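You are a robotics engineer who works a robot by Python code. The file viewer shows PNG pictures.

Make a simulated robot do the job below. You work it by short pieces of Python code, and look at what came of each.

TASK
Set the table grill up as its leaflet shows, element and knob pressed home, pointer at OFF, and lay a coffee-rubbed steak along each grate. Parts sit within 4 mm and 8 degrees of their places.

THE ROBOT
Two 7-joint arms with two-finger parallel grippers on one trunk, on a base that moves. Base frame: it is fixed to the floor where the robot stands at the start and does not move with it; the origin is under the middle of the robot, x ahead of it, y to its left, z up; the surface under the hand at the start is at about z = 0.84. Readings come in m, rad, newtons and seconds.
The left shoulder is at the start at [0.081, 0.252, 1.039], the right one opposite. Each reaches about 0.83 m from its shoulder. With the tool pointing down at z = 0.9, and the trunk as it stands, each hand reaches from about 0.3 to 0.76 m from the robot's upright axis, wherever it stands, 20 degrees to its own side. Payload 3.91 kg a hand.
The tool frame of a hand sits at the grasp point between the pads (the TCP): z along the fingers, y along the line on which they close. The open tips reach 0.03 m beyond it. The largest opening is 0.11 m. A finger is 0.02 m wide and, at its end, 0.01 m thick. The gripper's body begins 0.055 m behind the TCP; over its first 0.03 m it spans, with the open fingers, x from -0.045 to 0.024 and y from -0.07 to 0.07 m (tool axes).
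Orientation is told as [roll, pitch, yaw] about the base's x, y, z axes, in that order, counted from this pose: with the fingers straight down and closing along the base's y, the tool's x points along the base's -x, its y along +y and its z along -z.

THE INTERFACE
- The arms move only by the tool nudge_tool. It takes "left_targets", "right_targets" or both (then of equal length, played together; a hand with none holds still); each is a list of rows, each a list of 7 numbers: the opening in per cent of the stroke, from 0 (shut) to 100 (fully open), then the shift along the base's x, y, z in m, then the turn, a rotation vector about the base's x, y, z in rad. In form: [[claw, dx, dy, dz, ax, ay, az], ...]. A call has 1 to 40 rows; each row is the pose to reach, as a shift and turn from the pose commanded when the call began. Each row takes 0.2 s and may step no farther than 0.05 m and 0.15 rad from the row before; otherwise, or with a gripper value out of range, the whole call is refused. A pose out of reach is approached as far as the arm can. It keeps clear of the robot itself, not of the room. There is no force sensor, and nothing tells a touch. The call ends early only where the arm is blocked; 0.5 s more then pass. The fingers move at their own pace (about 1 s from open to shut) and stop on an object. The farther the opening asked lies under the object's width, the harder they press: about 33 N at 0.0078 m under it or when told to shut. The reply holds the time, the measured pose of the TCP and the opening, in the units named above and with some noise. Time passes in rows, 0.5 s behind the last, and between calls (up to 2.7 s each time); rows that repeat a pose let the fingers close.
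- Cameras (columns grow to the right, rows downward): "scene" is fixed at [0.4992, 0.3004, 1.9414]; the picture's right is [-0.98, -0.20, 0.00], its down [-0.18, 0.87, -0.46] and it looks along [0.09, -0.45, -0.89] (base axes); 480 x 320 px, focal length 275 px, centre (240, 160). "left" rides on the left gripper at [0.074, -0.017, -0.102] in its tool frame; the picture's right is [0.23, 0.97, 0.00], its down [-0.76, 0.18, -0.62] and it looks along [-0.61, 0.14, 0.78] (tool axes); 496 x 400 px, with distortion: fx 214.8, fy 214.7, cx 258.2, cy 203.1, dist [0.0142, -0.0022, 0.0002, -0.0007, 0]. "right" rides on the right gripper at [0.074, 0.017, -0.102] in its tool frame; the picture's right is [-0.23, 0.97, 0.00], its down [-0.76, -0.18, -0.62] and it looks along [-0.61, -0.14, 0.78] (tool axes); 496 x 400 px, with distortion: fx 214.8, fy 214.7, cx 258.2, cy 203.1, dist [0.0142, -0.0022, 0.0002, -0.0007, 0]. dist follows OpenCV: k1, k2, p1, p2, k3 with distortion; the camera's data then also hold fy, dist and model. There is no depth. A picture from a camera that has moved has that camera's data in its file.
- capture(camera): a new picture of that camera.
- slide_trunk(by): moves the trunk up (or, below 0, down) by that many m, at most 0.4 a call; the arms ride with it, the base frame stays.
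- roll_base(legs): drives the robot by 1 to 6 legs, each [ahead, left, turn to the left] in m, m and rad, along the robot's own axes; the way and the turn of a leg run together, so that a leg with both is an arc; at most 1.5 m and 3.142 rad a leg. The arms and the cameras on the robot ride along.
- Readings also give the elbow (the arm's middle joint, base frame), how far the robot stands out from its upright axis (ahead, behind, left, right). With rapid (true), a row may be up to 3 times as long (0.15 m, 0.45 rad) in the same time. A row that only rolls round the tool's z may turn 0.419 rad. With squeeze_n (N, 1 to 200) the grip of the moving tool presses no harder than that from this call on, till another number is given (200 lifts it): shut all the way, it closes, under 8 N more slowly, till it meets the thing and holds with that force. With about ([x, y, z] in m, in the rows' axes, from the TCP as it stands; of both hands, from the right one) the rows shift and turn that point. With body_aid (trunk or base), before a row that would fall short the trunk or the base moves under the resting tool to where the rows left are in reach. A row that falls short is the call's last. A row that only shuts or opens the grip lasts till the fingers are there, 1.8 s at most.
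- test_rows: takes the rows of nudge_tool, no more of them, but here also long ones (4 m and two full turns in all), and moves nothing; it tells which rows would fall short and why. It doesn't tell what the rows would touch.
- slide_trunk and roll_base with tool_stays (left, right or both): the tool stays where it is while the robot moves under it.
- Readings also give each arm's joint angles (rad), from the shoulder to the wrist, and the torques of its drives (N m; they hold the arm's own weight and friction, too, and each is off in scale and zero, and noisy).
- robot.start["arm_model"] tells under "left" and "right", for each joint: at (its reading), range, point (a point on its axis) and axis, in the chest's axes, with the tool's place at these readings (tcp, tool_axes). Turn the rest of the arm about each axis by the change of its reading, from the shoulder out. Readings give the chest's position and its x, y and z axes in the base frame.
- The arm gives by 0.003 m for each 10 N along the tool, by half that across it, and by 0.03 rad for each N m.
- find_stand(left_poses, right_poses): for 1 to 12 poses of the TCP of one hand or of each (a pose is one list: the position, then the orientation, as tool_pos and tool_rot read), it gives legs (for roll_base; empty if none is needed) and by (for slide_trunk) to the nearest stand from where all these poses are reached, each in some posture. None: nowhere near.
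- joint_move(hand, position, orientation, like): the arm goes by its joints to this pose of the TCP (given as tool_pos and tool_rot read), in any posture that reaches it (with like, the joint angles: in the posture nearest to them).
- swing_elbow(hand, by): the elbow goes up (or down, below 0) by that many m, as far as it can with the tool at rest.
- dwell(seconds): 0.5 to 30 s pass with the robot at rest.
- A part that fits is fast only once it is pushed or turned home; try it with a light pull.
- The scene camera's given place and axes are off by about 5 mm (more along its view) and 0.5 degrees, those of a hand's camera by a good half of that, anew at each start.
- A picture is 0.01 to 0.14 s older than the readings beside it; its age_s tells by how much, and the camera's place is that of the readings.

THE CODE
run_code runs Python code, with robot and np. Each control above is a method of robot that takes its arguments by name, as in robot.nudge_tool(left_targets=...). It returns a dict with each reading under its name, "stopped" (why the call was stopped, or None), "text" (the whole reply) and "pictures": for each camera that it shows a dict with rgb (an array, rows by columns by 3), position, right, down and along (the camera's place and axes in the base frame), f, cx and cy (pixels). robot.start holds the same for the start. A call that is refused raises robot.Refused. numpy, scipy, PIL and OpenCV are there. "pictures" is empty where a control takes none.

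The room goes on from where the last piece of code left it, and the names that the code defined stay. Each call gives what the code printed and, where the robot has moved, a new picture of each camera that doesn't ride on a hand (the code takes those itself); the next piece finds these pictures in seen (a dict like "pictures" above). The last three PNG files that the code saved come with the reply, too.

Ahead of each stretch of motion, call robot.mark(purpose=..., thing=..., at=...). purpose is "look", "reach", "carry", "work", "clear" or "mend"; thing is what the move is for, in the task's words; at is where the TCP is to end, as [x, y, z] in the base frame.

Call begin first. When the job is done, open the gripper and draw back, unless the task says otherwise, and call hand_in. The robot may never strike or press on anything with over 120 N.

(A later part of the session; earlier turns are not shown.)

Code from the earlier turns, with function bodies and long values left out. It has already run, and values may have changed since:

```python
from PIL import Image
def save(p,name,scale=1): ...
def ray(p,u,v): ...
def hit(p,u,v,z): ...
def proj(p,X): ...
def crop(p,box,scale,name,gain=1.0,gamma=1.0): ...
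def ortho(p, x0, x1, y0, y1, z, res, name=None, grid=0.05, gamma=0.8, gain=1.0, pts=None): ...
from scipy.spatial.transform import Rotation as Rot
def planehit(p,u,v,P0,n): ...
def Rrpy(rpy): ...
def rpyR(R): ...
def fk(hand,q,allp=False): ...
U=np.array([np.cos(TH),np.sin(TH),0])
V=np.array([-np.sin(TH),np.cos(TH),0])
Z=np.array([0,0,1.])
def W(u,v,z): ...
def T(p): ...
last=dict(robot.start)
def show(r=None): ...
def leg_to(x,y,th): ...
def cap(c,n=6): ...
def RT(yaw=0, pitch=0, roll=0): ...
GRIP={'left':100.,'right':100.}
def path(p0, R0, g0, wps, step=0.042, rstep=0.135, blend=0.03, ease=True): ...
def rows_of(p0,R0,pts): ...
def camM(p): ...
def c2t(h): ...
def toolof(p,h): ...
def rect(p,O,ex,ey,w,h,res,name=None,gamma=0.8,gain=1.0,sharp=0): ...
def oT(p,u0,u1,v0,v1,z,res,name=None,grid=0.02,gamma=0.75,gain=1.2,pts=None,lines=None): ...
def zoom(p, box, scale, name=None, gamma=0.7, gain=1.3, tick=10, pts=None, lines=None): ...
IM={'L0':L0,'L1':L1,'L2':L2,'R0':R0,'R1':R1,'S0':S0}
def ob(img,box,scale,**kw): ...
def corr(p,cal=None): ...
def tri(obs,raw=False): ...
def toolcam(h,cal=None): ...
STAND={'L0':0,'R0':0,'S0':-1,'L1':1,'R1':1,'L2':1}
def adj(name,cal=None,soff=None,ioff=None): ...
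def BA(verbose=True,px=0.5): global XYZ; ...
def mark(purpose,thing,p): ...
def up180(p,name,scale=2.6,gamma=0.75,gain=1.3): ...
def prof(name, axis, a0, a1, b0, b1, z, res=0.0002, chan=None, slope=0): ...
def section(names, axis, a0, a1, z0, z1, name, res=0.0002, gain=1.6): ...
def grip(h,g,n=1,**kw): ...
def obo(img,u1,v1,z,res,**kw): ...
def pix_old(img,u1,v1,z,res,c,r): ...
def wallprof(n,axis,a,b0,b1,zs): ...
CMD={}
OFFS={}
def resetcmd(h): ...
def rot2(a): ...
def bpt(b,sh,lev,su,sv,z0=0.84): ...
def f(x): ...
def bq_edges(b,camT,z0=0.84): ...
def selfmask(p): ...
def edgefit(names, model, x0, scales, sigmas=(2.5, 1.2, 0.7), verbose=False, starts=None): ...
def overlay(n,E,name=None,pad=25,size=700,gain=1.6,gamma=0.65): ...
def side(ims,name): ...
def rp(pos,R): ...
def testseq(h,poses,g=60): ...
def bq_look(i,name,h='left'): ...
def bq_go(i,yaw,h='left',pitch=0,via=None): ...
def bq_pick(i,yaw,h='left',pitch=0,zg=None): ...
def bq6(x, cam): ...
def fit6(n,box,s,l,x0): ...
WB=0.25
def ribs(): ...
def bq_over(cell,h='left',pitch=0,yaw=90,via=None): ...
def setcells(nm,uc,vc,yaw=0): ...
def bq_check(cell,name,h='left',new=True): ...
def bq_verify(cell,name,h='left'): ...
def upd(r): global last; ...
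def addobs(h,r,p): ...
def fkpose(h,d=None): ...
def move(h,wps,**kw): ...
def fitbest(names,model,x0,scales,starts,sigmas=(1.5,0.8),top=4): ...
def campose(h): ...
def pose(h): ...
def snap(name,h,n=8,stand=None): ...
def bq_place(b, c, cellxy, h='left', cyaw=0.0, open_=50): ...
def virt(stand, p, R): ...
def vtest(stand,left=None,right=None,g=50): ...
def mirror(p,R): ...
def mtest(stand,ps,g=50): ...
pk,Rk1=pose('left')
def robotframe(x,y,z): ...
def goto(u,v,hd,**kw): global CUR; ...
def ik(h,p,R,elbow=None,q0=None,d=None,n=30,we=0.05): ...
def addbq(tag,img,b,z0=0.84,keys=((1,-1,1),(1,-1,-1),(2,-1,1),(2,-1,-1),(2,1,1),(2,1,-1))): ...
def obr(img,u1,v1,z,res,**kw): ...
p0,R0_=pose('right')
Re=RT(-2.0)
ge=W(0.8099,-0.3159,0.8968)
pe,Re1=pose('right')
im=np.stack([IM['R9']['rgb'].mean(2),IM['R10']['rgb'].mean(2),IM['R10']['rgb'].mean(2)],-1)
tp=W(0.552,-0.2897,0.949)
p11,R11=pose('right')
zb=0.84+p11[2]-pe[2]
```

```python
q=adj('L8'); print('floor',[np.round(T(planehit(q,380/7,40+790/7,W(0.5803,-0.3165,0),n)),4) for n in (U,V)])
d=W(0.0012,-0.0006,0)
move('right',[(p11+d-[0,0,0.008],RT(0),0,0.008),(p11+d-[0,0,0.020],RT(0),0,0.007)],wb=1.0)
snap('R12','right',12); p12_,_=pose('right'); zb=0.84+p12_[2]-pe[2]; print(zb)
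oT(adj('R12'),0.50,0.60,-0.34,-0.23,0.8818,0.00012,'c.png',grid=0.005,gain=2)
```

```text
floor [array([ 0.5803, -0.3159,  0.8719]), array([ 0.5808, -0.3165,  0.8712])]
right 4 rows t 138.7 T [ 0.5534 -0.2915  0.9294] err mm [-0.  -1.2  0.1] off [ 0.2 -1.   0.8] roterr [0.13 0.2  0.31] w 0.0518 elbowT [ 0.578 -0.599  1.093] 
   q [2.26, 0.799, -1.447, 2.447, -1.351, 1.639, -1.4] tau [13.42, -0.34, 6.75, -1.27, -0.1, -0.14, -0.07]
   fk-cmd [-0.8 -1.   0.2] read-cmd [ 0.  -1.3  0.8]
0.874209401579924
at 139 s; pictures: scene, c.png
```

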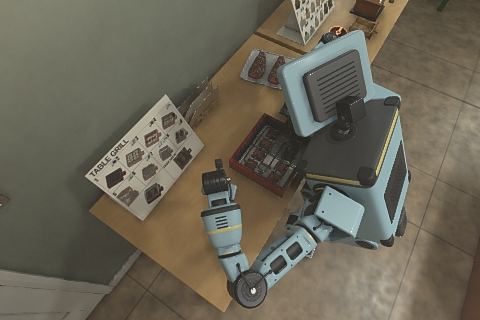

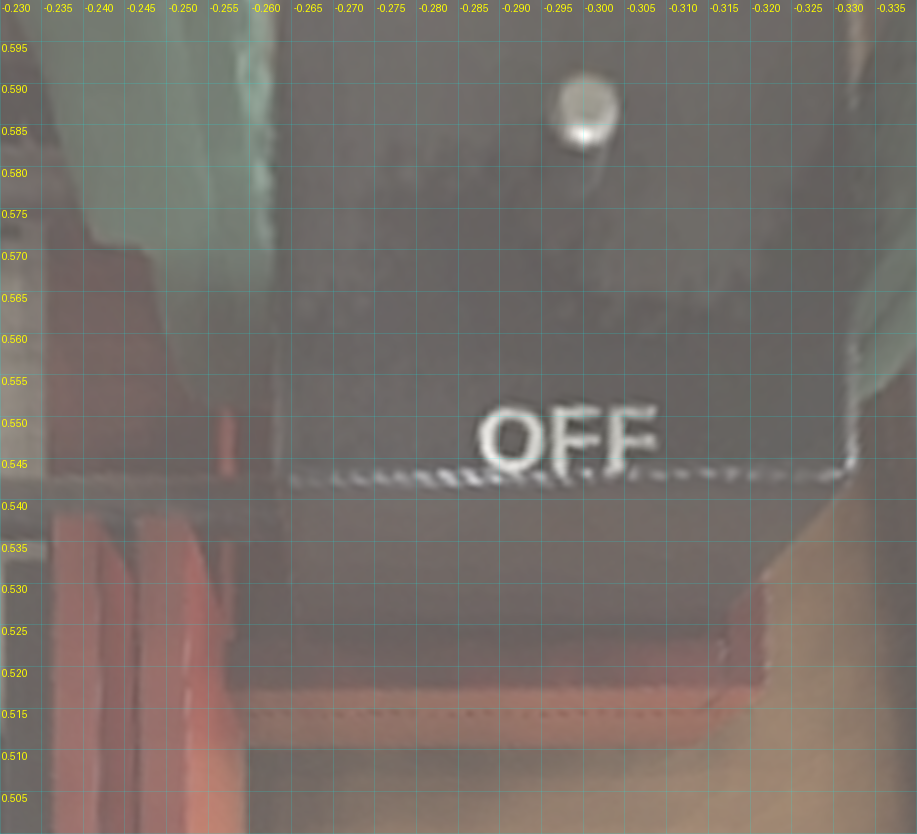

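```python
mark('work','press the element home',p12_-[0,0,0.008])
tau0=np.array(last['right_joint torques']); OFFb=list(OFFS['right'])
move('right',[(p12_+W(0,0.0004,-0.015),None,0,0.005)],wb=1.0,extra=[0])
OFFS['right']=list(OFFb)
def force(h,tau0):
    q=np.array(last[h+'_joint angles']); CR=np.array(last['chest axes']).T; J=np.zeros((6,7)); a0,R0_=fk(h,q)
    for i in range(7):
        dq=q.copy(); dq[i]+=1e-5; a,Rr=fk(h,dq); J[:3,i]=CR@(a-a0)/1e-5; J[3:,i]=CR@Rot.from_matrix(Rr@R0_.T).as_rotvec()/1e-5
    w=np.linalg.lstsq(np.vstack([J.T*np.array([1,1,1,1,3,3,3])[:,None],np.diag([0,0,0,.5,.5,.5])]),np.r_[(np.array(last[h+'_joint torques'])-tau0)*np.array([1,1,1,1,3,3,3]),np.zeros(6)],rcond=None)[0]
    return np.round(T(w[:3]),1),np.round(T(w[3:]),2)
print('force on the part',force('right',tau0))
snap('R13','right',12); p13_,_=pose('right'); print('box bottom',0.84+p13_[2]-pe[2])
im=np.stack([IM['R12']['rgb'].mean(2),IM['R13']['rgb'].mean(2),IM['R13']['rgb'].mean(2)],-1)
up180({'rgb':im},'a.png',3,gain=2.2); up180(IM['R13'],'b.png',3,gain=2)
```

```text
right 5 rows t 139.8 T [ 0.5522 -0.2907  0.9254] err mm [-1.2  0.4 11. ] off [-1.1 -0.6 11.8] roterr [-0.   -0.09  0.01] w 0.0518 elbowT [ 0.578 -0.6    1.087] 
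   q [2.246, 0.801, -1.449, 2.449, -1.367, 1.635, -1.403] tau [5.81, -1.07, -0.44, -0.07, -0.6, -0.2, 0.03]
   fk-cmd [-1.1 -0.2 11.7] read-cmd [-1.9 -0.1 12. ]
force on the part (array([  1.7,   2.6, -31.1]), array([-0.32, -0.13, -0.09]))
box bottom 0.8701613889123494
at 140 s; pictures: scene, a.png, b.png
```

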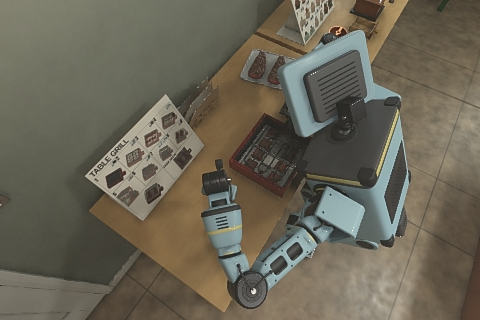

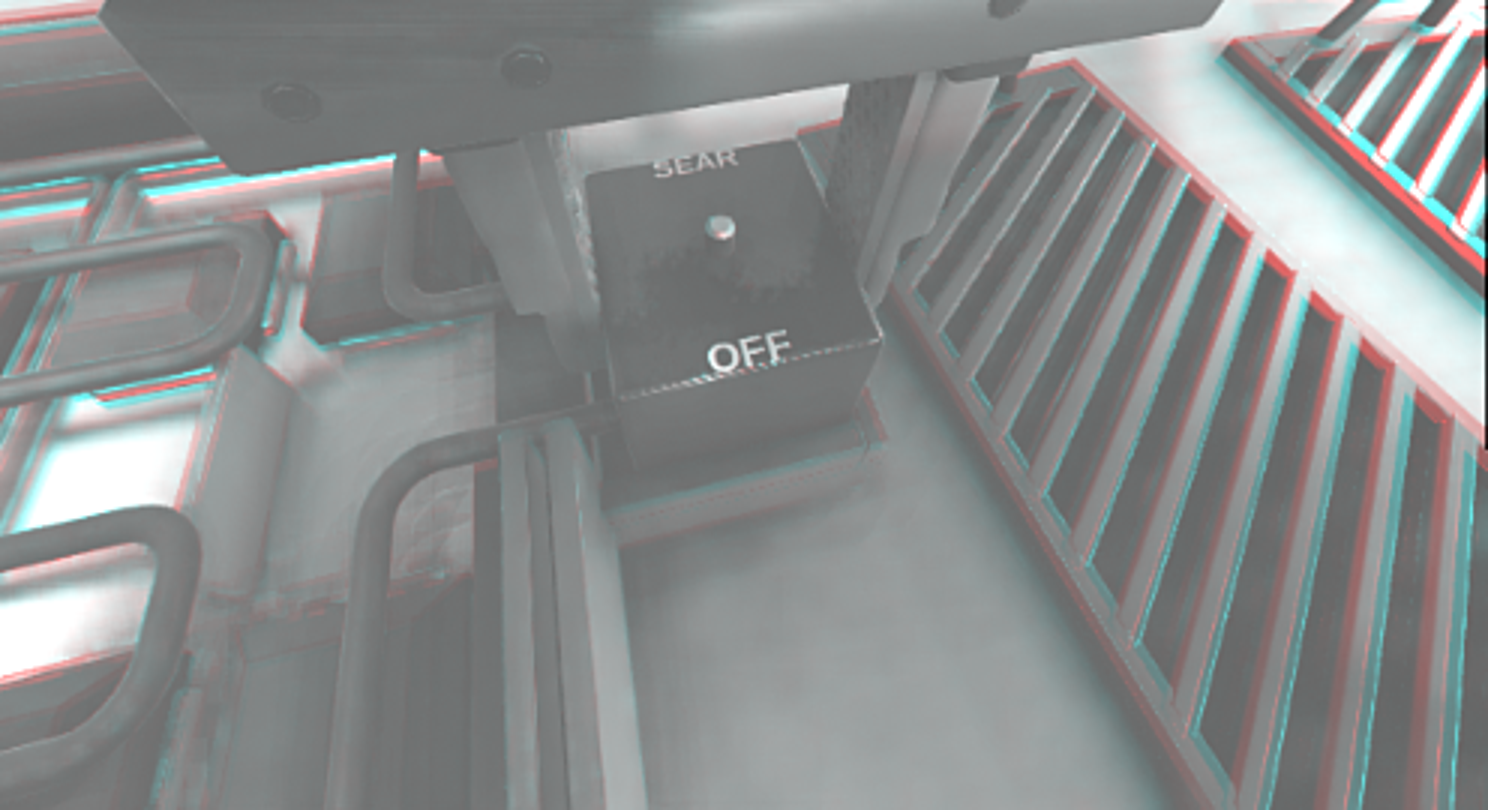

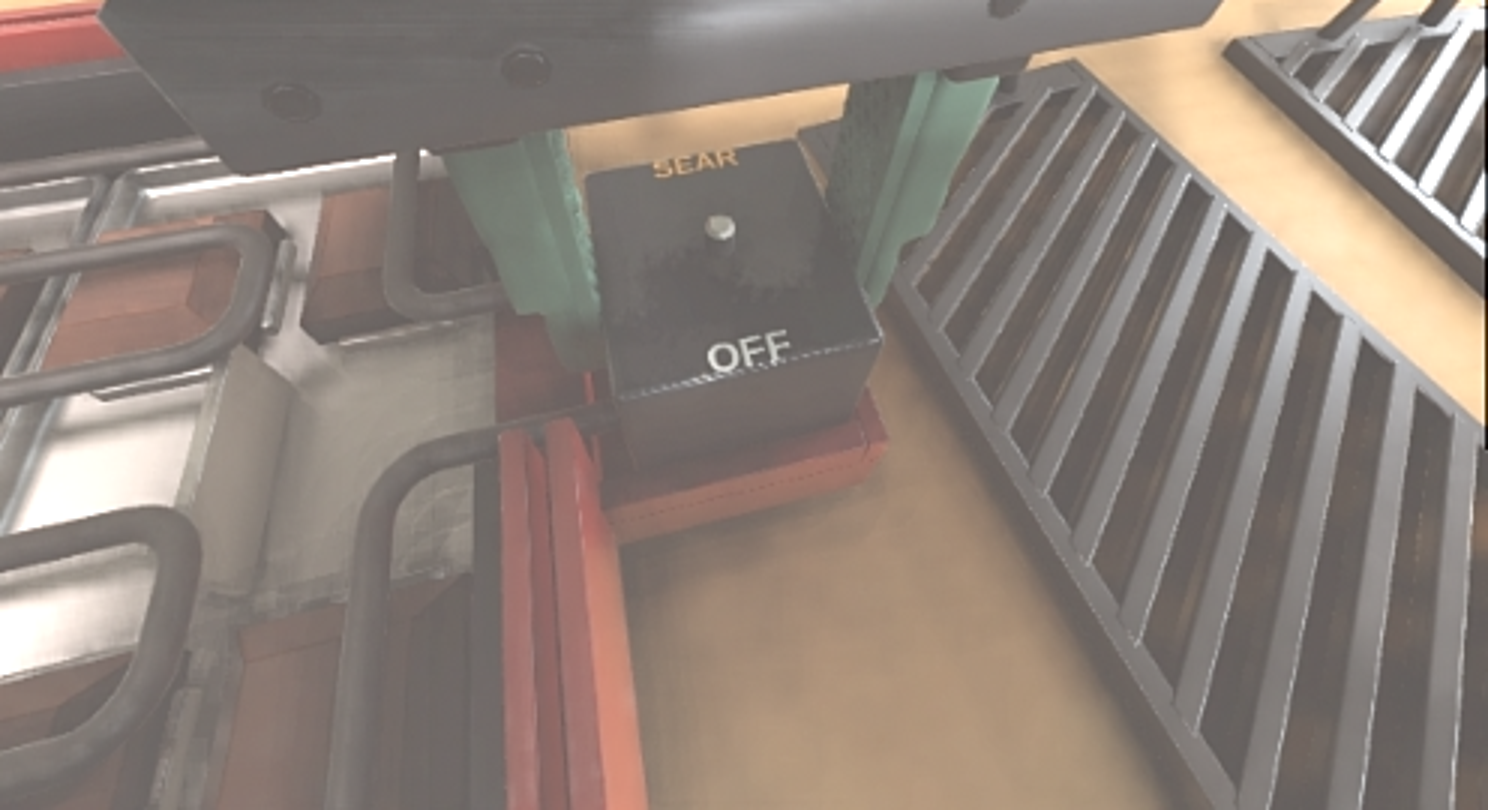

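```python
import inspect
show()
print(force('right',tau0))
```

```text
t 139.8 stopped None base [0.1361, -0.2209, -0.289] chest [0.1952, -0.2399, 1.0679]
left T [0.5993 0.2095 1.0007] W [0.6344, -0.0247, 1.0007] rpy [-0.2  9.7 88.3] w 0.0292 elbow [0.4899, 0.2545, 1.0853] q [2.313, 1.274, -1.34, 2.087, -1.25, 1.731, -0.433]
right T [ 0.5513 -0.2902  0.9256] W [0.4066, -0.4721, 0.9256] rpy [  0.1   0.2 -21.1] w 0.0518 elbow [0.3174, -0.7701, 1.0872] q [2.246, 0.801, -1.449, 2.449, -1.367, 1.635, -1.403]
(array([  1.7,   2.6, -31.1]), array([-0.32, -0.13, -0.09]))
at 140 s; pictures: none, as the robot has not moved
```

```python
snap('R14','right'); up180(IM['R14'],'a.png')
snap('L44','left'); up180(IM['L44'],'b.png')
p=robot.capture(camera='scene')['pictures']['scene']; Image.fromarray(p['rgb']).resize((1440,960),Image.BICUBIC).save('c.png')
```

```text
at 140 s; pictures: a.png, b.png, c.png
```

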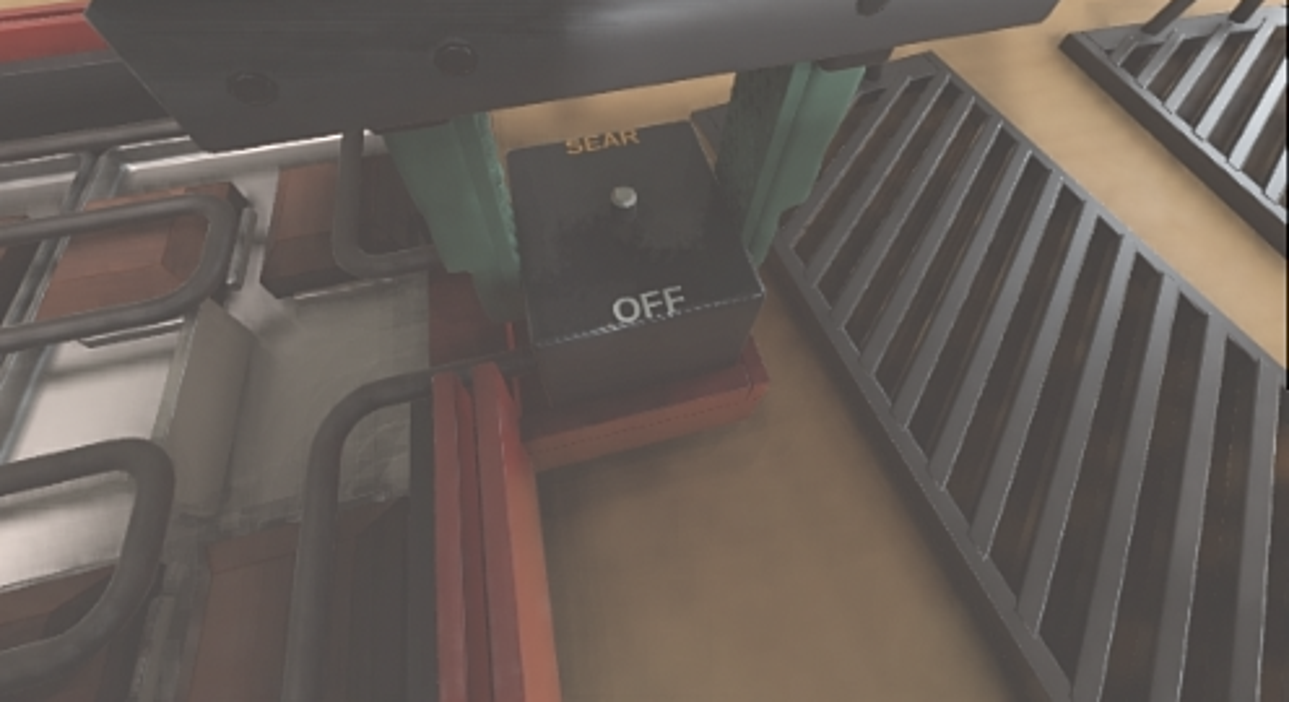

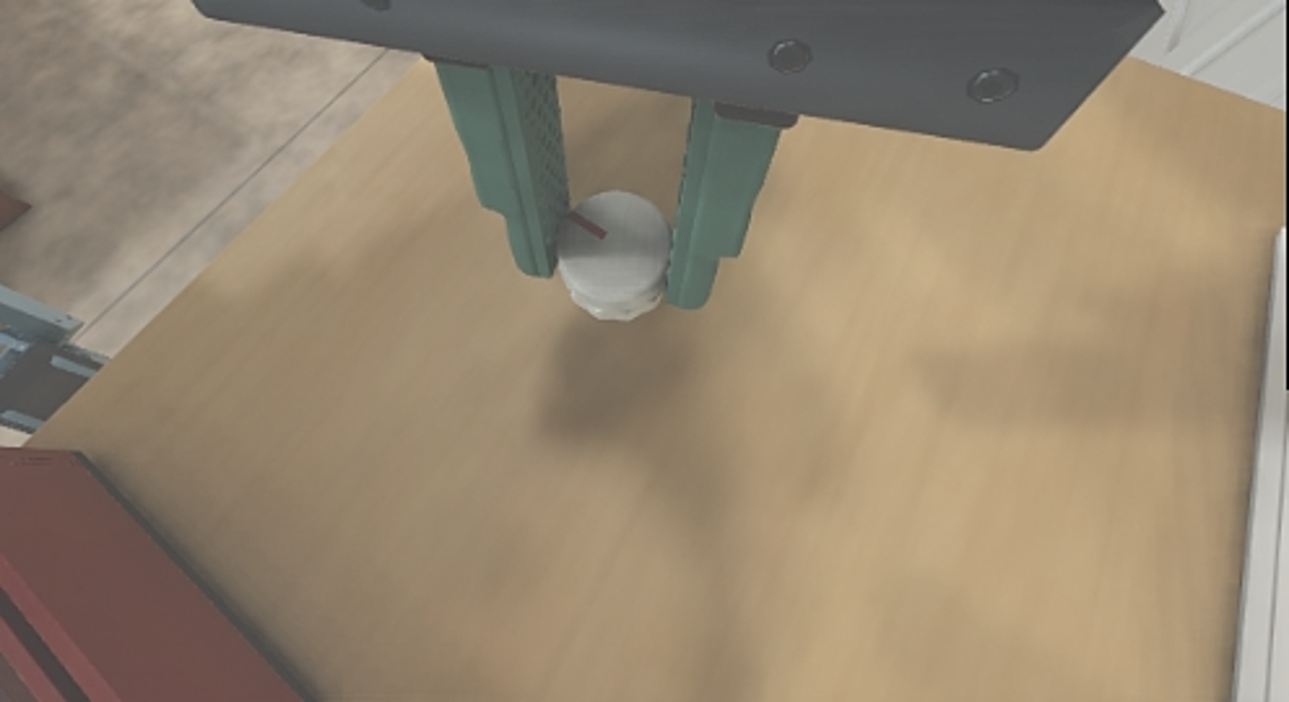

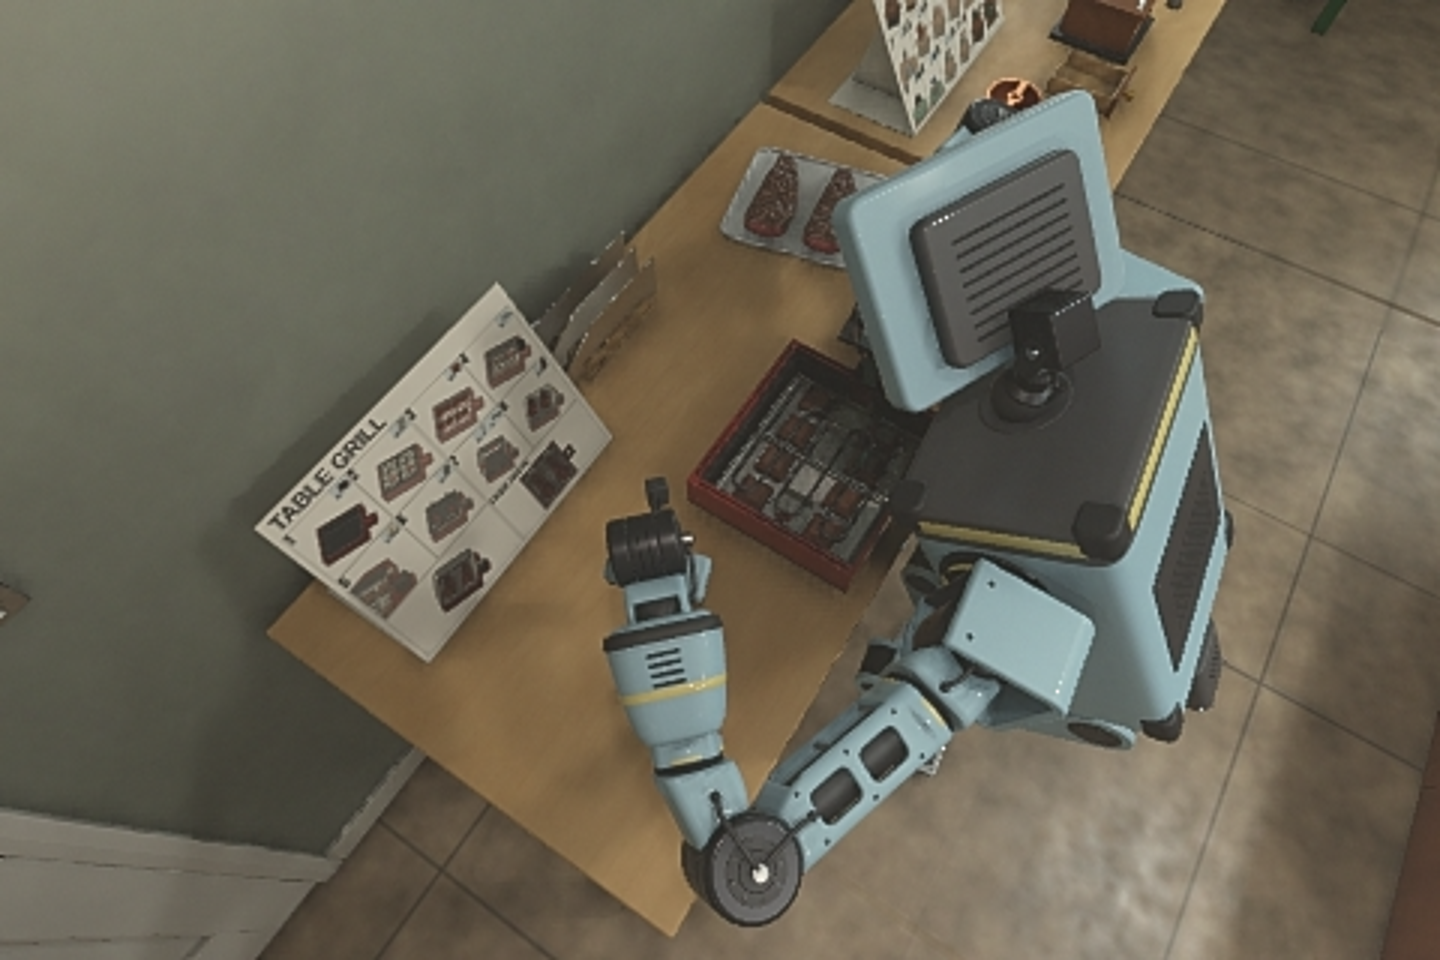

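```python
pm,Rm=pose('right'); z_pressed=pm[2]
mark('work','element (light pull to try that it is home)',pm+Z*0.001)
r=upd(robot.nudge_tool(right_targets=[[0,0,0,0.008,0,0,0],[0,0,0,0.0135,0,0,0],[0,0,0,0.0155,0,0,0]]))
CMD['right']=(CMD['right'][0]+Z*0.0155,CMD['right'][1])
print(np.round(T(pose('right')[0]),4),np.round(T(CMD['right'][0]),4),force('right',tau0),r['right_gripper_width'],r['stopped'])
snap('R15','right')
a=zoom(IM['R14'],(180,80,330,230),5); b=zoom(IM['R15'],(180,80,330,230),5)
im=Image.new('RGB',(1500,750)); im.paste(a.rotate(180),(0,0)); im.paste(b.rotate(180),(750,0)); im.save('a.png')
```

```text
[ 0.5522 -0.2908  0.9254] [ 0.5532 -0.2901  0.9291] (array([ 1. , -0.6,  8.5]), array([-0.02,  0.01, -0.07])) 0.0518 None
at 141 s; pictures: scene, a.png
```

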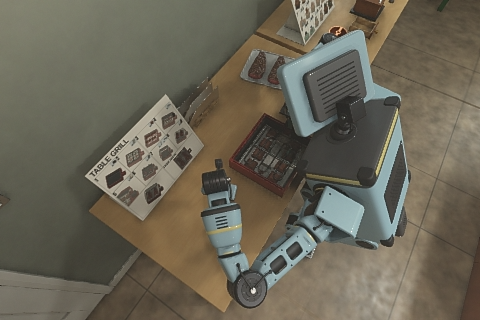

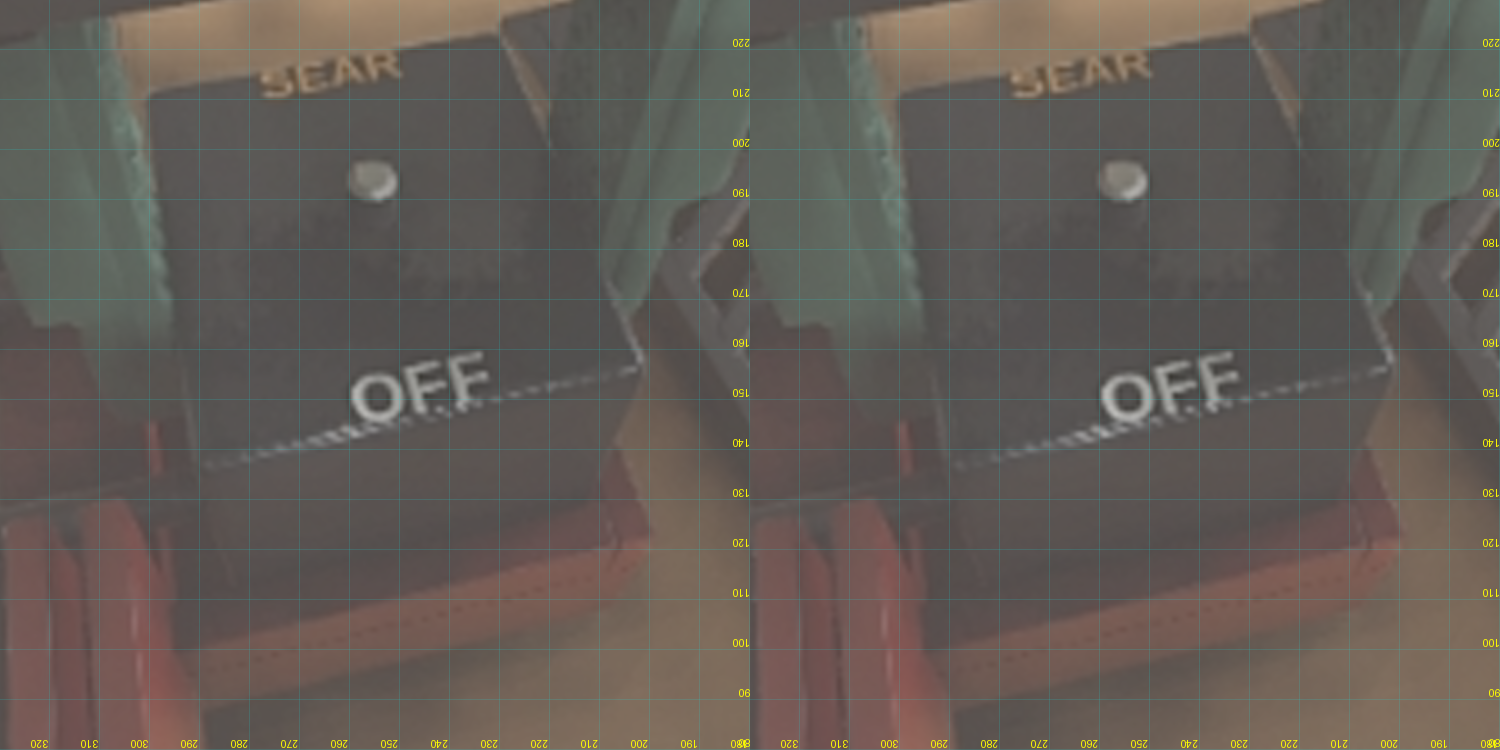

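```python
print({k:(STAND[k],np.round(T(v['position']),2).tolist()) for k,v in IM.items()})
import os; print([f for f in os.listdir('.') if f.endswith('.png')])
```

```text
{'L0': (0, [0.33, 0.13, 1.22]), 'L1': (1, [0.5, -0.03, 1.22]), 'L2': (1, [0.68, 0.22, 1.1]), 'R0': (0, [0.36, -0.26, 1.31]), 'R1': (1, [0.31, -0.37, 1.31]), 'S0': (-1, [0.35, 0.46, 1.94]), 'L3': (1, [0.63, 0.17, 1.08]), 'L4': (1, [0.45, 0.12, 1.03]), 'L5': (1, [0.42, 0.1, 0.98]), 'L6': (1, [0.42, 0.1, 0.98]), 'L7': (1, [0.48, -0.19, 1.06]), 'L8': (1, [0.48, -0.19, 1.02]), 'L9': (1, [0.48, -0.19, 0.99]), 'L10': (1, [0.48, -0.19, 0.99]), 'L11': (1, [0.47, 0.27, 1.02]), 'L12': (1, [0.46, 0.27, 0.98]), 'L13': (1, [0.48, -0.06, 1.06]), 'L14': (1, [0.48, -0.06, 1.01]), 'L15': (1, [0.48, -0.06, 0.99]), 'L16': (1, [0.71, 0.05, 1.02]), 'tmp': (1, [0.7, 0.05, 0.98]), 'L17': (1, [0.63, -0.08, 1.01]), 'L18': (1, [0.62, -0.09, 1.0]), 'L19': (1, [0.75, 0.14, 1.01]), 'L20': (1, [0.51, -0.09, 1.01]), 'L21': (1, [0.51, -0.08, 0.99]), 'L22': (1, [0.51, -0.09, 1.0]), 'L23': (1, [0.51, -0.09, 1.0]), 'L24': (1, [0.73, 0.21, 1.02]), 'L25': (1, [0.63, -0.15, 1.01]), 'L26': (1, [0.63, -0.15, 1.0]), 'L27': (1, [0.76, -0.0, 1.02]), 'L28': (1, [0.51, -0.15, 1.01]), 'L29': (1, [0.51, -0.15, 1.0]), 'L30': (1, [0.66, 0.35, 1.02]), 'L31': (1, [0.62, -0.21, 1.01]), 'L32': (1, [0.62, -0.21, 1.0]), 'L33': (1, [0.56, 0.37, 1.02]), 'L34': (1, [0.51, -0.22, 1.01]), 'L35': (1, [0.51, -0.22, 1.0]), 'L36': (1, [0.51, 0.39, 1.03]), 'L37': (1, [0.51, -0.25, 1.02]), 'L38': (1, [0.51, -0.25, 1.01]), 'L39': (1, [0.51, -0.25, 1.01]), 'L40': (1, [0.85, 0.42, 1.03]), 'L41': (1, [0.87, 0.42, 0.99]), 'L42': (1, [0.65, 0.23, 1.11]), 'R2': (2, [0.48, -0.5, 1.31]), 'L43': (2, [0.64, 0.16, 1.11]), 'R3': (2, [0.67, -0.33, 1.13]), 'R4': (2, [0.86, -0.34,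 1.01]), 'R5': (2, [0.87, -0.34, 0.97]), 'R6': (2, [0.62, -0.11, 1.0]), 'R7': (2, [0.63, -0.12, 0.99]), 'R8': (2, [0.74, -0.3, 1.04]), 'R9': (2, [0.74, -0.29, 1.0]), 'R10': (2, [0.74, -0.3, 1.03]), 'R11': (2, [0.48, -0.27, 1.05]), 'R12': (2, [0.48, -0.27, 1.03]), 'R13': (2, [0.48, -0.27, 1.03]), 'R14': (2, [0.48, -0.27, 1.03]), 'L44': (2, [0.63, 0.16, 1.11]), 'R15': (2, [0.48, -0.27, 1.03])}
['o3.png', 'left0.png', 'r.png', 'leaf.png', 'parts.png', 'a.png', 'base.png', 'c.png', 'o1.png', 'right0.png', 'l.png', 'scene0.png', 'parts2.png', 'o2.png', 'b.png']
at 141 s; pictures: none, as the robot has not moved
```

View leaf.png

```text
The path leaf.png is not an absolute path, it should start with `/`. Maybe you meant /leaf.png?
```

```python
O=W(0.848+0.307*np.cos(np.radians(60)),0.427,1.106); ex=-V; ey=-(U*np.cos(np.radians(60))+Z*np.sin(np.radians(60)))
rect(adj('L2'),O,ex,ey,0.417,0.307,0.0003,'a.png',gain=1.2)
oT(adj('R2'),0.38,1.05,-0.78,-0.22,0.85,0.0007,'b.png',grid=0.05)
Image.open('leaf.png').save('c.png')
print(os.getcwd())
```

```text
/workdir/runs/start0
at 141 s; pictures: a.png, b.png, c.png
```

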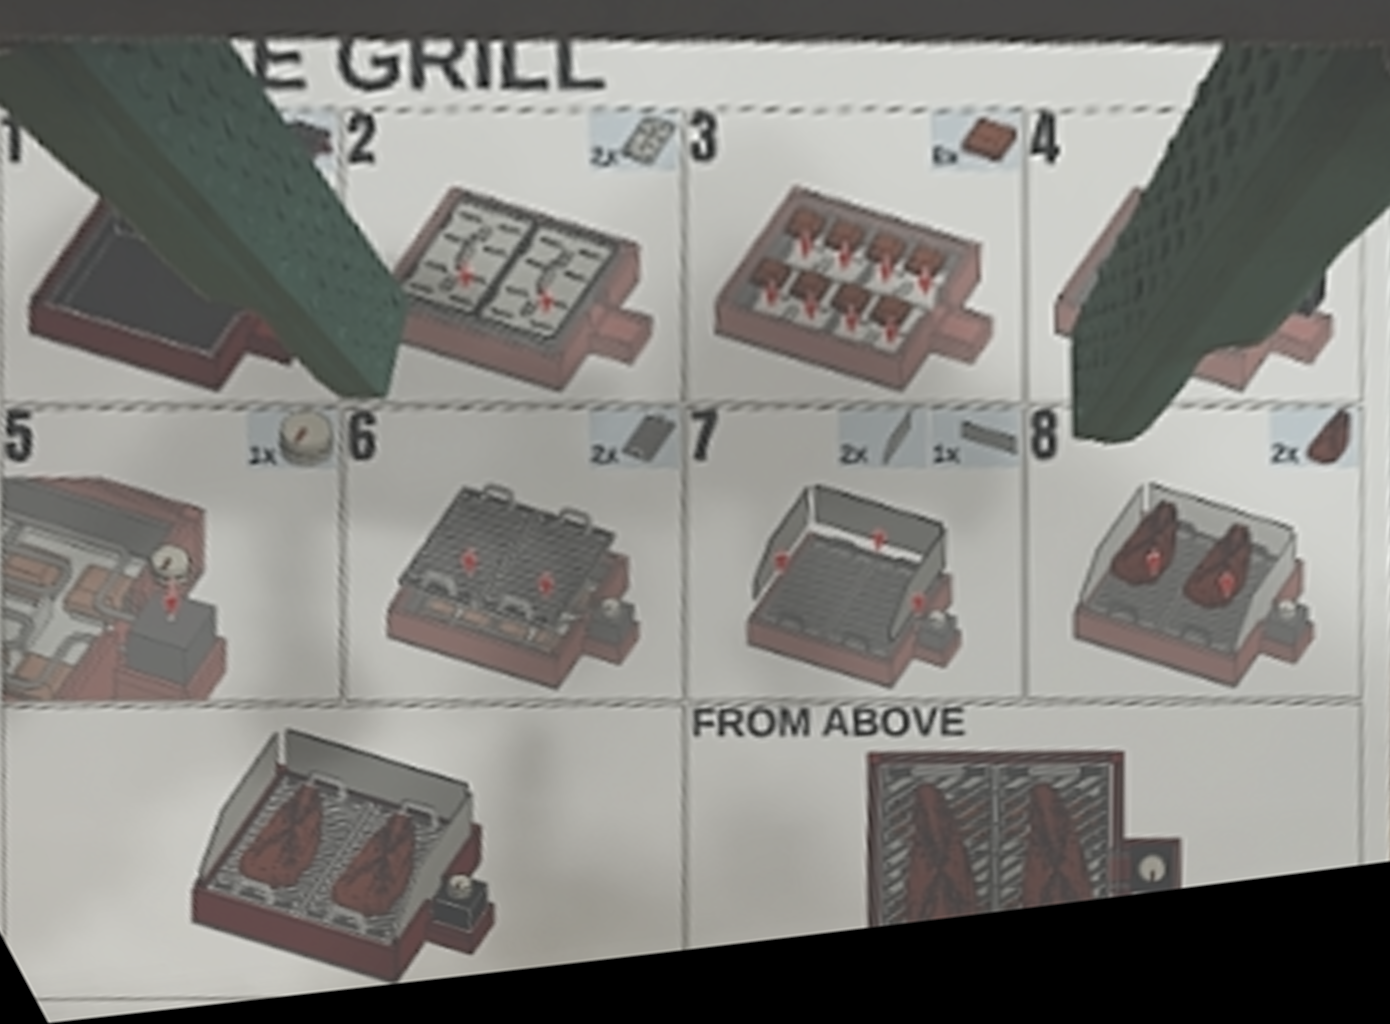

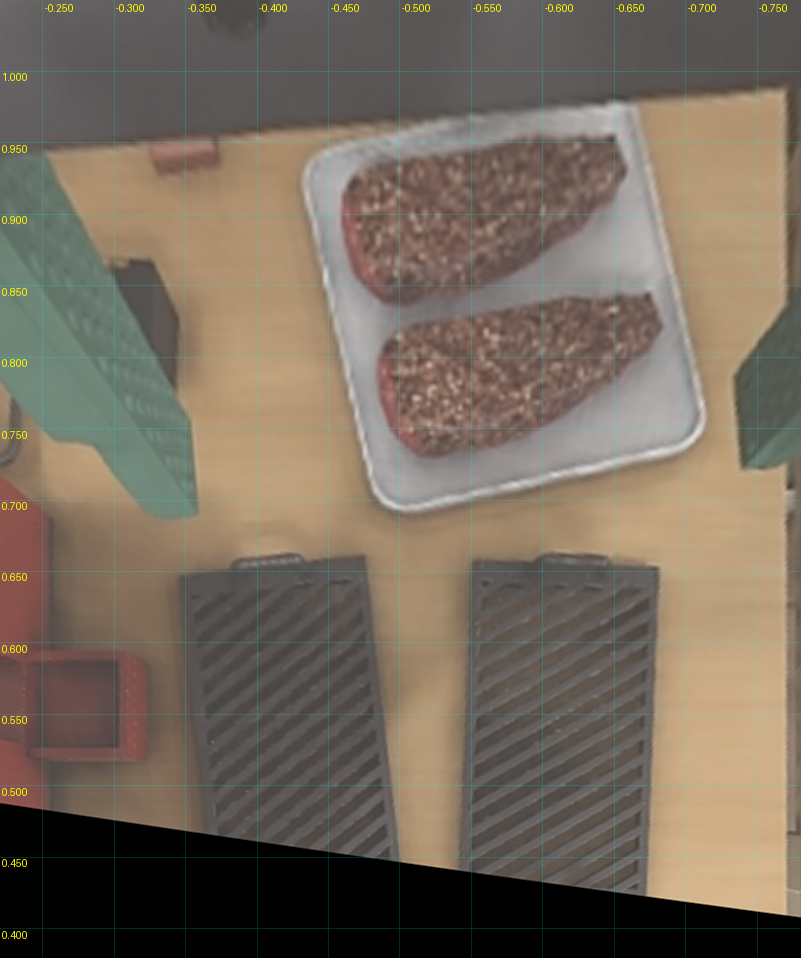

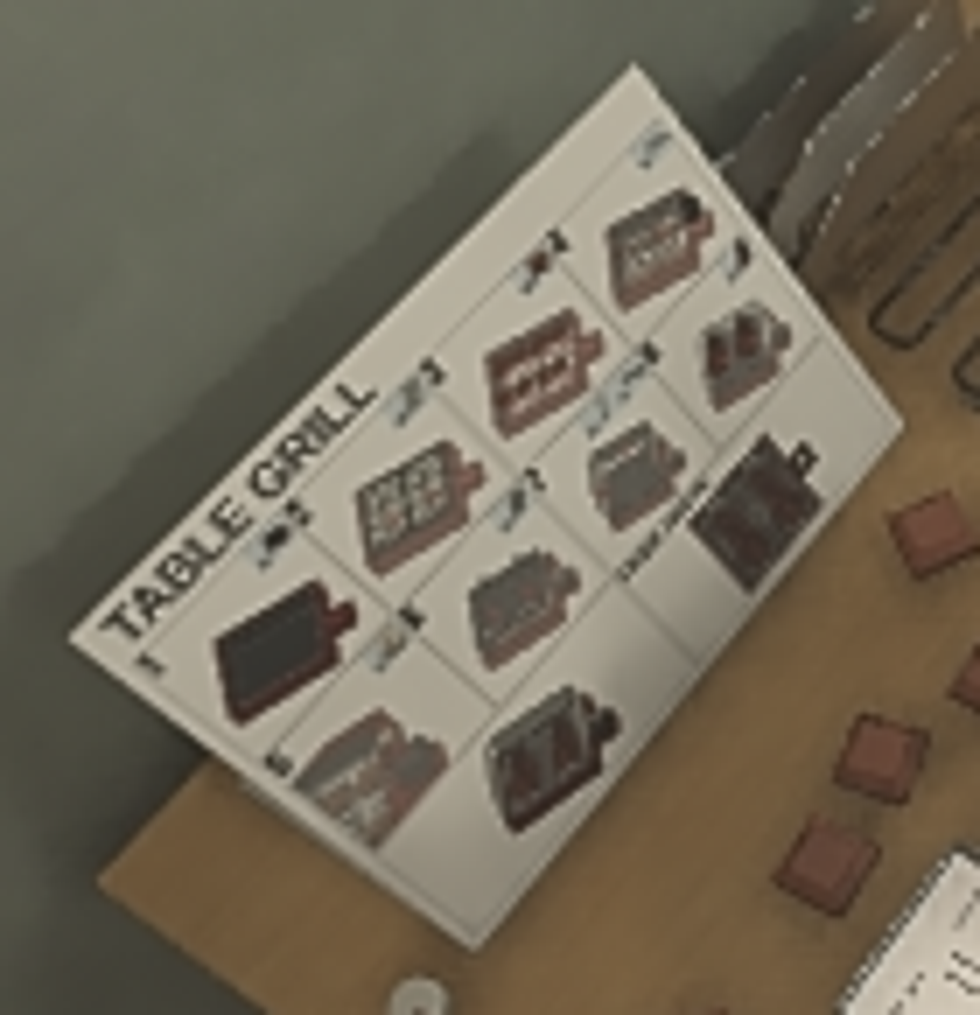

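```python
def start_of(h,wb=None):
    pm,Rm=pose(h); pc,Rc=CMD[h]
    offnow=np.r_[pm-pc,Rot.from_matrix(Rm@Rc.T).as_rotvec()]; w=WB if wb is None else wb
    off=w*offnow+(1-w)*np.mean(OFFS[h][-10:],0)
    return pc+off[:3],Rot.from_rotvec(off[3:]).as_matrix()@Rc
def play(ptsd,starts,test=False,keepoff=True,**kw):
    N=max(len(v) for v in ptsd.values()); rows={}
    for h,pts in ptsd.items():
        pts=list(pts)+[pts[-1]]*(N-len(pts)); rows[h]=rows_of(*starts[h],pts)
    args={h+'_targets':v for h,v in rows.items()}
    t=robot.test_rows(**args)['text']
    if test: print(N,'rows:',t); return t
    if 'every row is in reach' not in t or 'short' in t: raise RuntimeError('not moved: '+t)
    r=upd(robot.nudge_tool(**args,**kw)); bad=False
    for hh in ['left','right']: addobs(hh,r,robot.capture(camera=hh)['pictures'][hh])
    for h in rows:
        pc,Rc=CMD[h]; GRIP[h]=rows[h][-1][0]; p1,R1_=pose(h); e=ptsd[h][-1]
        CMD[h]=(pc+np.array(rows[h][-1][1:4]),Rot.from_rotvec(rows[h][-1][4:]).as_matrix()@Rc)
        o=np.r_[p1-CMD[h][0],Rot.from_matrix(R1_@CMD[h][1].T).as_rotvec()]
        print(h,N,'rows t',r['t'],'T',np.round(T(p1),4),'err mm',np.round(1000*(T(p1)-T(e[0])),1),'off',np.round(1000*T(o[:3]),1),'roterr',np.round(np.degrees(T(Rot.from_matrix(R1_@e[1].T).as_rotvec())),2),'w',r[h+'_gripper_width'],'elbowT',np.round(T(r[h+'_elbow']),3),'\n   q',r[h+'_joint angles'],'tau',r[h+'_joint torques'])
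        if r['stopped'] or np.linalg.norm(o[:3])>0.02: bad=True
        elif keepoff: OFFS[h].append(o)
    if bad:
        for h in rows: resetcmd(h)
        raise RuntimeError('stopped: '+str(r['stopped'])+r['text'][:400])
    return r
def move2(left=None,right=None,wb=None,delay=(0,0),test=False,keepoff=True,**kw):
    ptsd={}; starts={}
    for h,wps,dl in (('left',left,delay[0]),('right',right,delay[1])):
        if wps is None: continue
        starts[h]=start_of(h,wb); ptsd[h]=[(starts[h][0],starts[h][1],GRIP[h])]*dl+path(*starts[h],GRIP[h],wps)
    return play(ptsd,starts,test=test,keepoff=keepoff,**kw)
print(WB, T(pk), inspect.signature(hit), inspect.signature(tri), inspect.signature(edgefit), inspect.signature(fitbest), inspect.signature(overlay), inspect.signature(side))
kt=Rk1.T@(W(0.847,0.471,0.84)-pk); print('knob bottom in tool',kt)
q=adj('L44'); pl,Rl=pose('left')
Rkt=Rk1.T@np.c_[U,V,Z]   # knob axes in tool
def knobpts(q,pl,Rl,c,hz,rad=0.015):
    a=np.linspace(0,2*np.pi,37)
    return [T(pl+Rl@(c+Rkt@np.array([rad*np.cos(x),rad*np.sin(x),hz]))) for x in a]
zoom(q,(225,115,300,210),11,None,lines=[knobpts(q,pl,Rl,kt,0.017),knobpts(q,pl,Rl,kt,0.0)]).rotate(180).save('a.png')
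q=adj('R15')
for z in (0.924,0.926,0.928): print(z,T(hit(q,(255.3,193.8),z)))
zoom(q,(235,170,275,210),20,None,gain=2.0).rotate(180).save('b.png')
```

```text
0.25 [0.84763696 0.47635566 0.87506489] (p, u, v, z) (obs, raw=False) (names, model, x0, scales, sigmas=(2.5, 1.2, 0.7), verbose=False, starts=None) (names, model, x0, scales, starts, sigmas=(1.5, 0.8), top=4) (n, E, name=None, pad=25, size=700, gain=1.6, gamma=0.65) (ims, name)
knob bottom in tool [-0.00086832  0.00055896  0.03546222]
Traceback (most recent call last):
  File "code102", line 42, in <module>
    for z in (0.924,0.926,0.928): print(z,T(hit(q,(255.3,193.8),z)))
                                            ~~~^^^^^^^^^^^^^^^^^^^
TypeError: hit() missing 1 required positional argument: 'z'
at 141 s; pictures: a.png
```

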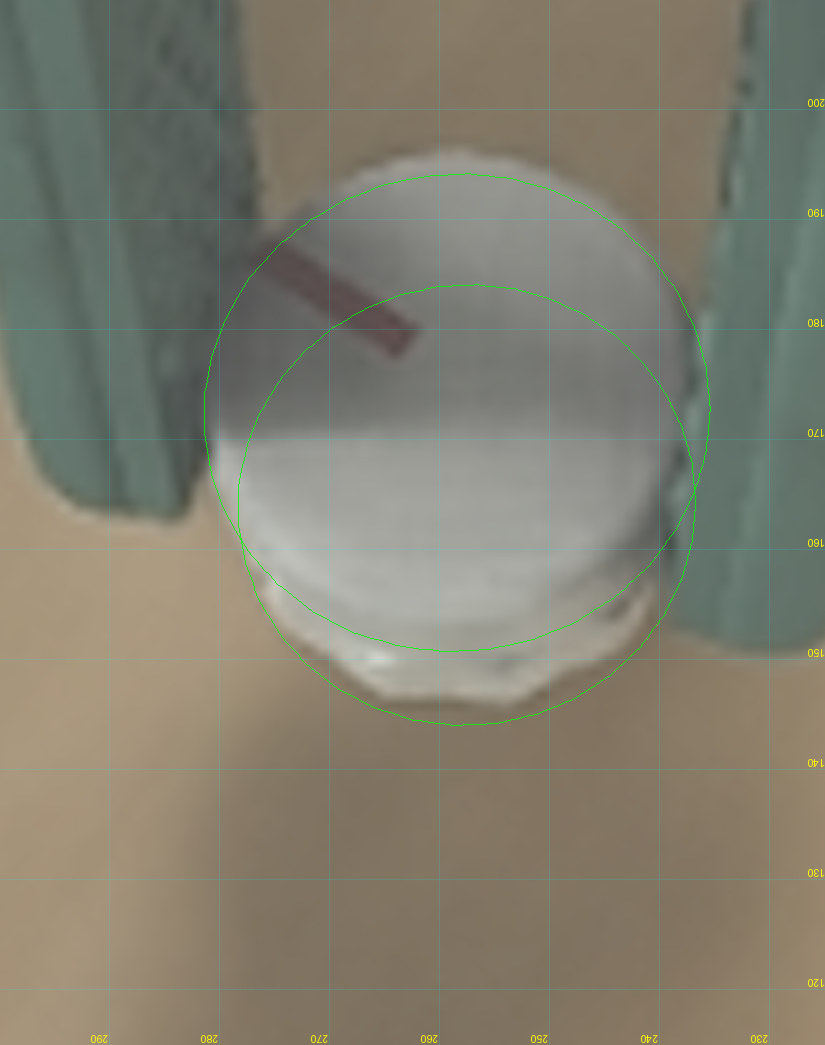

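```python
q=adj('L44'); pl,Rl=pose('left')
ztop=(pl+Rl@kt)[2]+0.017
P=[T(hit(q,x,y,ztop)) for x,y in [(258.5,196.3),(258.5,153.3),(280.6,172),(237.2,175),(263,178.6),(275.8,187)]]
print(np.round(P,4)); d=P[5]-P[4]; print('pointer',np.degrees(np.arctan2(d[1],d[0])))
pts=np.array([T(hit(q,x,y,ztop))[:2] for x,y in [(258.5,196.3),(268,194),(247,193.5),(240,186.5),(237.2,175),(241,164.5),(249,156.5),(259,153.3),(270,156),(277.5,163.5)]])
A=np.c_[2*pts,np.ones(len(pts))]; s=np.linalg.lstsq(A,(pts**2).sum(1),rcond=None)[0]; c=s[:2]; print('centre',c,'r',np.sqrt(s[2]+c@c),'model',T(pl+Rl@kt))
d=P[5][:2]-c; print('pointer2',np.degrees(np.arctan2(d[1],d[0])))
kt2=Rl.T@(W(c[0],c[1],ztop-0.017)-pl); print(kt2)
q=adj('R15')
for z in (0.924,0.926,0.928): print(z,T(hit(q,255.3,193.8,z)))
zoom(q,(235,170,275,210),20,None,gain=2.0).rotate(180).save('b.png')
side([zoom(adj(n),(215,100,305,215),7,None).rotate(180) for n in ('L41','L42')],'a.png')
```

```text
[[0.5931 0.2165 0.9834]
 [0.6094 0.1912 0.9834]
 [0.5906 0.1939 0.9834]
 [0.6134 0.2107 0.9834]
 [0.5977 0.2039 0.9834]
 [0.587  0.2044 0.9834]]
pointer 177.26097382028962
centre [0.6007088  0.20372317] r 0.014748156413031895 model [0.60219074 0.20262997 0.96635842]
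pointer2 177.22046726958055
[-0.00237824  0.00158028  0.0352009 ]
0.924 [ 0.55286588 -0.29092348  0.924     ]
0.926 [ 0.55143527 -0.29056891  0.926     ]
0.928 [ 0.55000466 -0.29021435  0.928     ]
at 141 s; pictures: b.png, a.png
```

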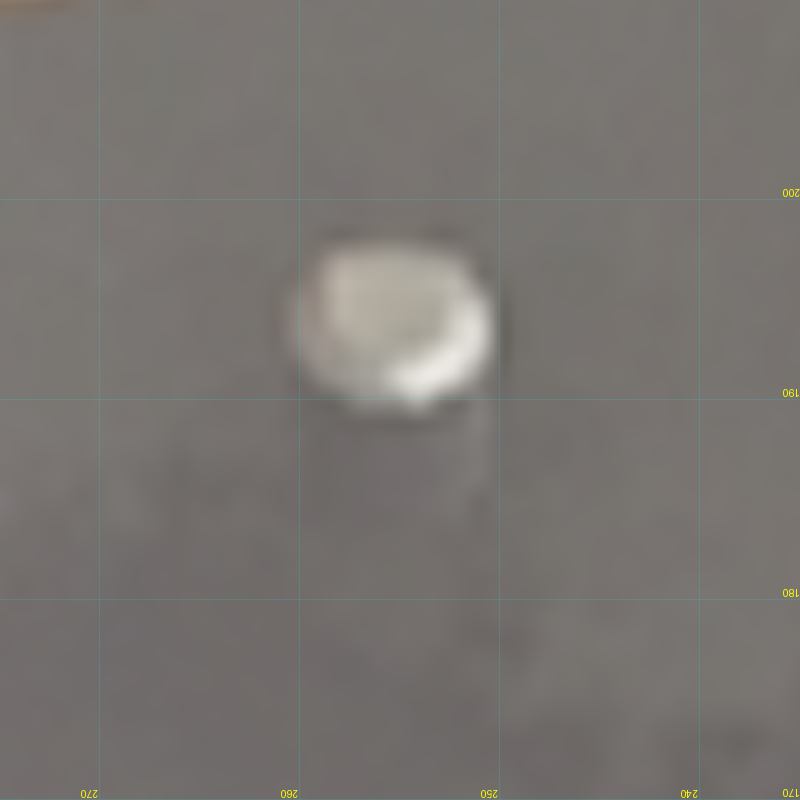

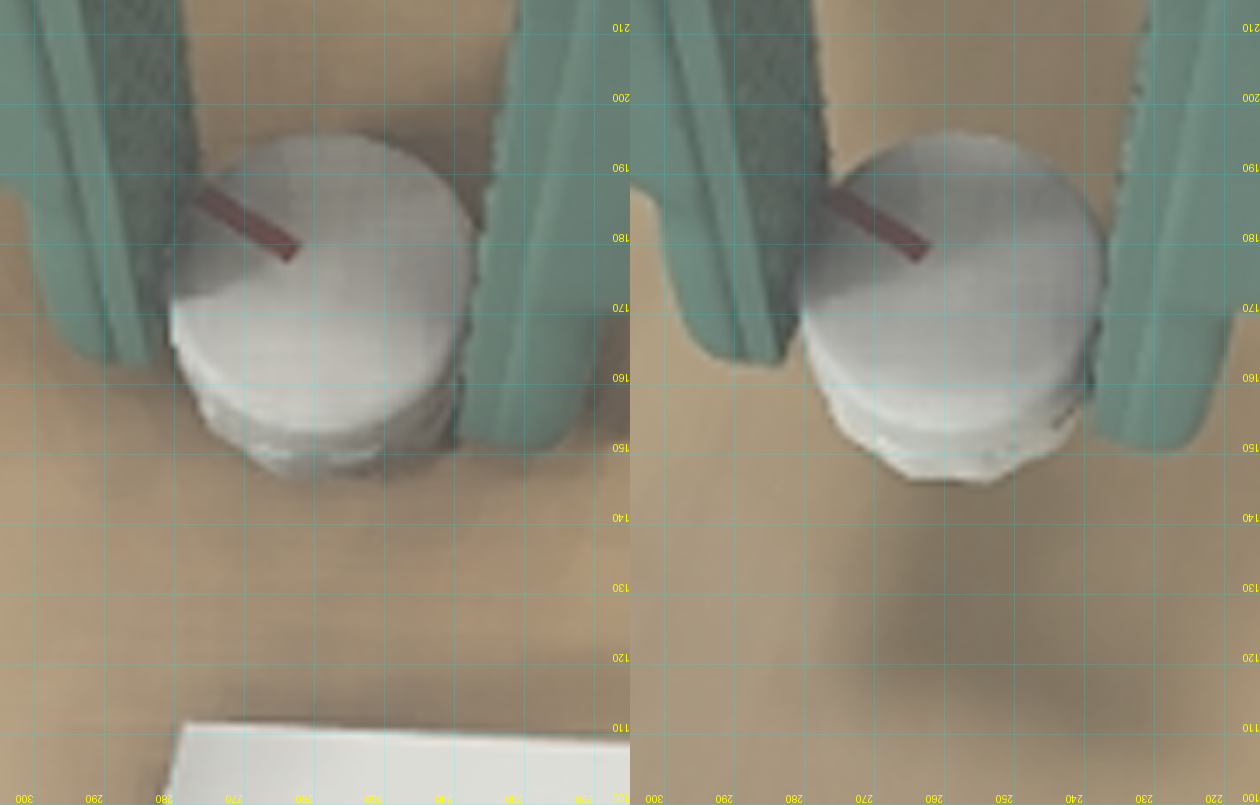

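```python
kt=kt2; Rkn=RT(112.8,-10); SP=np.array([0.552,-0.2907,0.9255])
pr,Rr=pose('right')
mark('clear','element',W(0.55,-0.54,1.03))
r=upd(robot.nudge_tool(right_targets=[[0,0,0,-0.003,0,0,0],[58,0,0,-0.003,0,0,0],[58,0,0,-0.003,0,0,0]])); GRIP['right']=58
CMD['right']=(CMD['right'][0]-Z*0.003,CMD['right'][1]); print(r['right_gripper_width'],T(pose('right')[0]),T(CMD['right'][0]))
move('right',[(W(0.552,-0.291,0.975),None,58,0.03),(W(0.552,-0.33,1.005),None,55),(W(0.55,-0.54,1.03),RT(0),40)])
hov=W(0.544,-0.272,0.9375)-Rkn@kt; print(T(hov))
mark('carry','knob',W(*SP)-Z*0.008-Rkn@kt)
move('left',[(hov+V*0.12+Z*0.025,Rkn,0),(hov+V*0.02+Z*0.004,Rkn,0),(hov,Rkn,0,0.02)])
snap('L45','left'); snap('R16','right')
up180(IM['L45'],'a.png'); up180(IM['R16'],'b.png')
```

```text
0.0639 [ 0.55431847 -0.29081361  0.92720394] [ 0.55321322 -0.2901236   0.92605597]
Traceback (most recent call last):
  File "code104", line 6, in <module>
    move('right',[(W(0.552,-0.291,0.975),None,58,0.03),(W(0.552,-0.33,1.005),None,55),(W(0.55,-0.54,1.03),RT(0),40)])
    ~~~~^^^^^^^^^^^^^^^^^^^^^^^^^^^^^^^^^^^^^^^^^^^^^^^^^^^^^^^^^^^^^^^^^^^^^^^^^^^^^^^^^^^^^^^^^^^^^^^^^^^^^^^^^^^^^
  File "code62", line 11, in move
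    r=_move(h,wps,**kw)
  File "code43", line 15, in move
    if 'every row is in reach' not in t: raise RuntimeError('not moved: '+t)
                                         ^^^^^^^^^^^^^^^^^^^^^^^^^^^^^^^^^^^
RuntimeError: not moved: right hand would fall short: row 9 (row 9: joint 1, 6 at its end (1 is at the shoulder); short by 0.012 m and 0.0 rad; another posture of the arm reaches the last pose; with body_aid the robot looks for a place from which the rows are in reach)
at 142 s; pictures: scene
```

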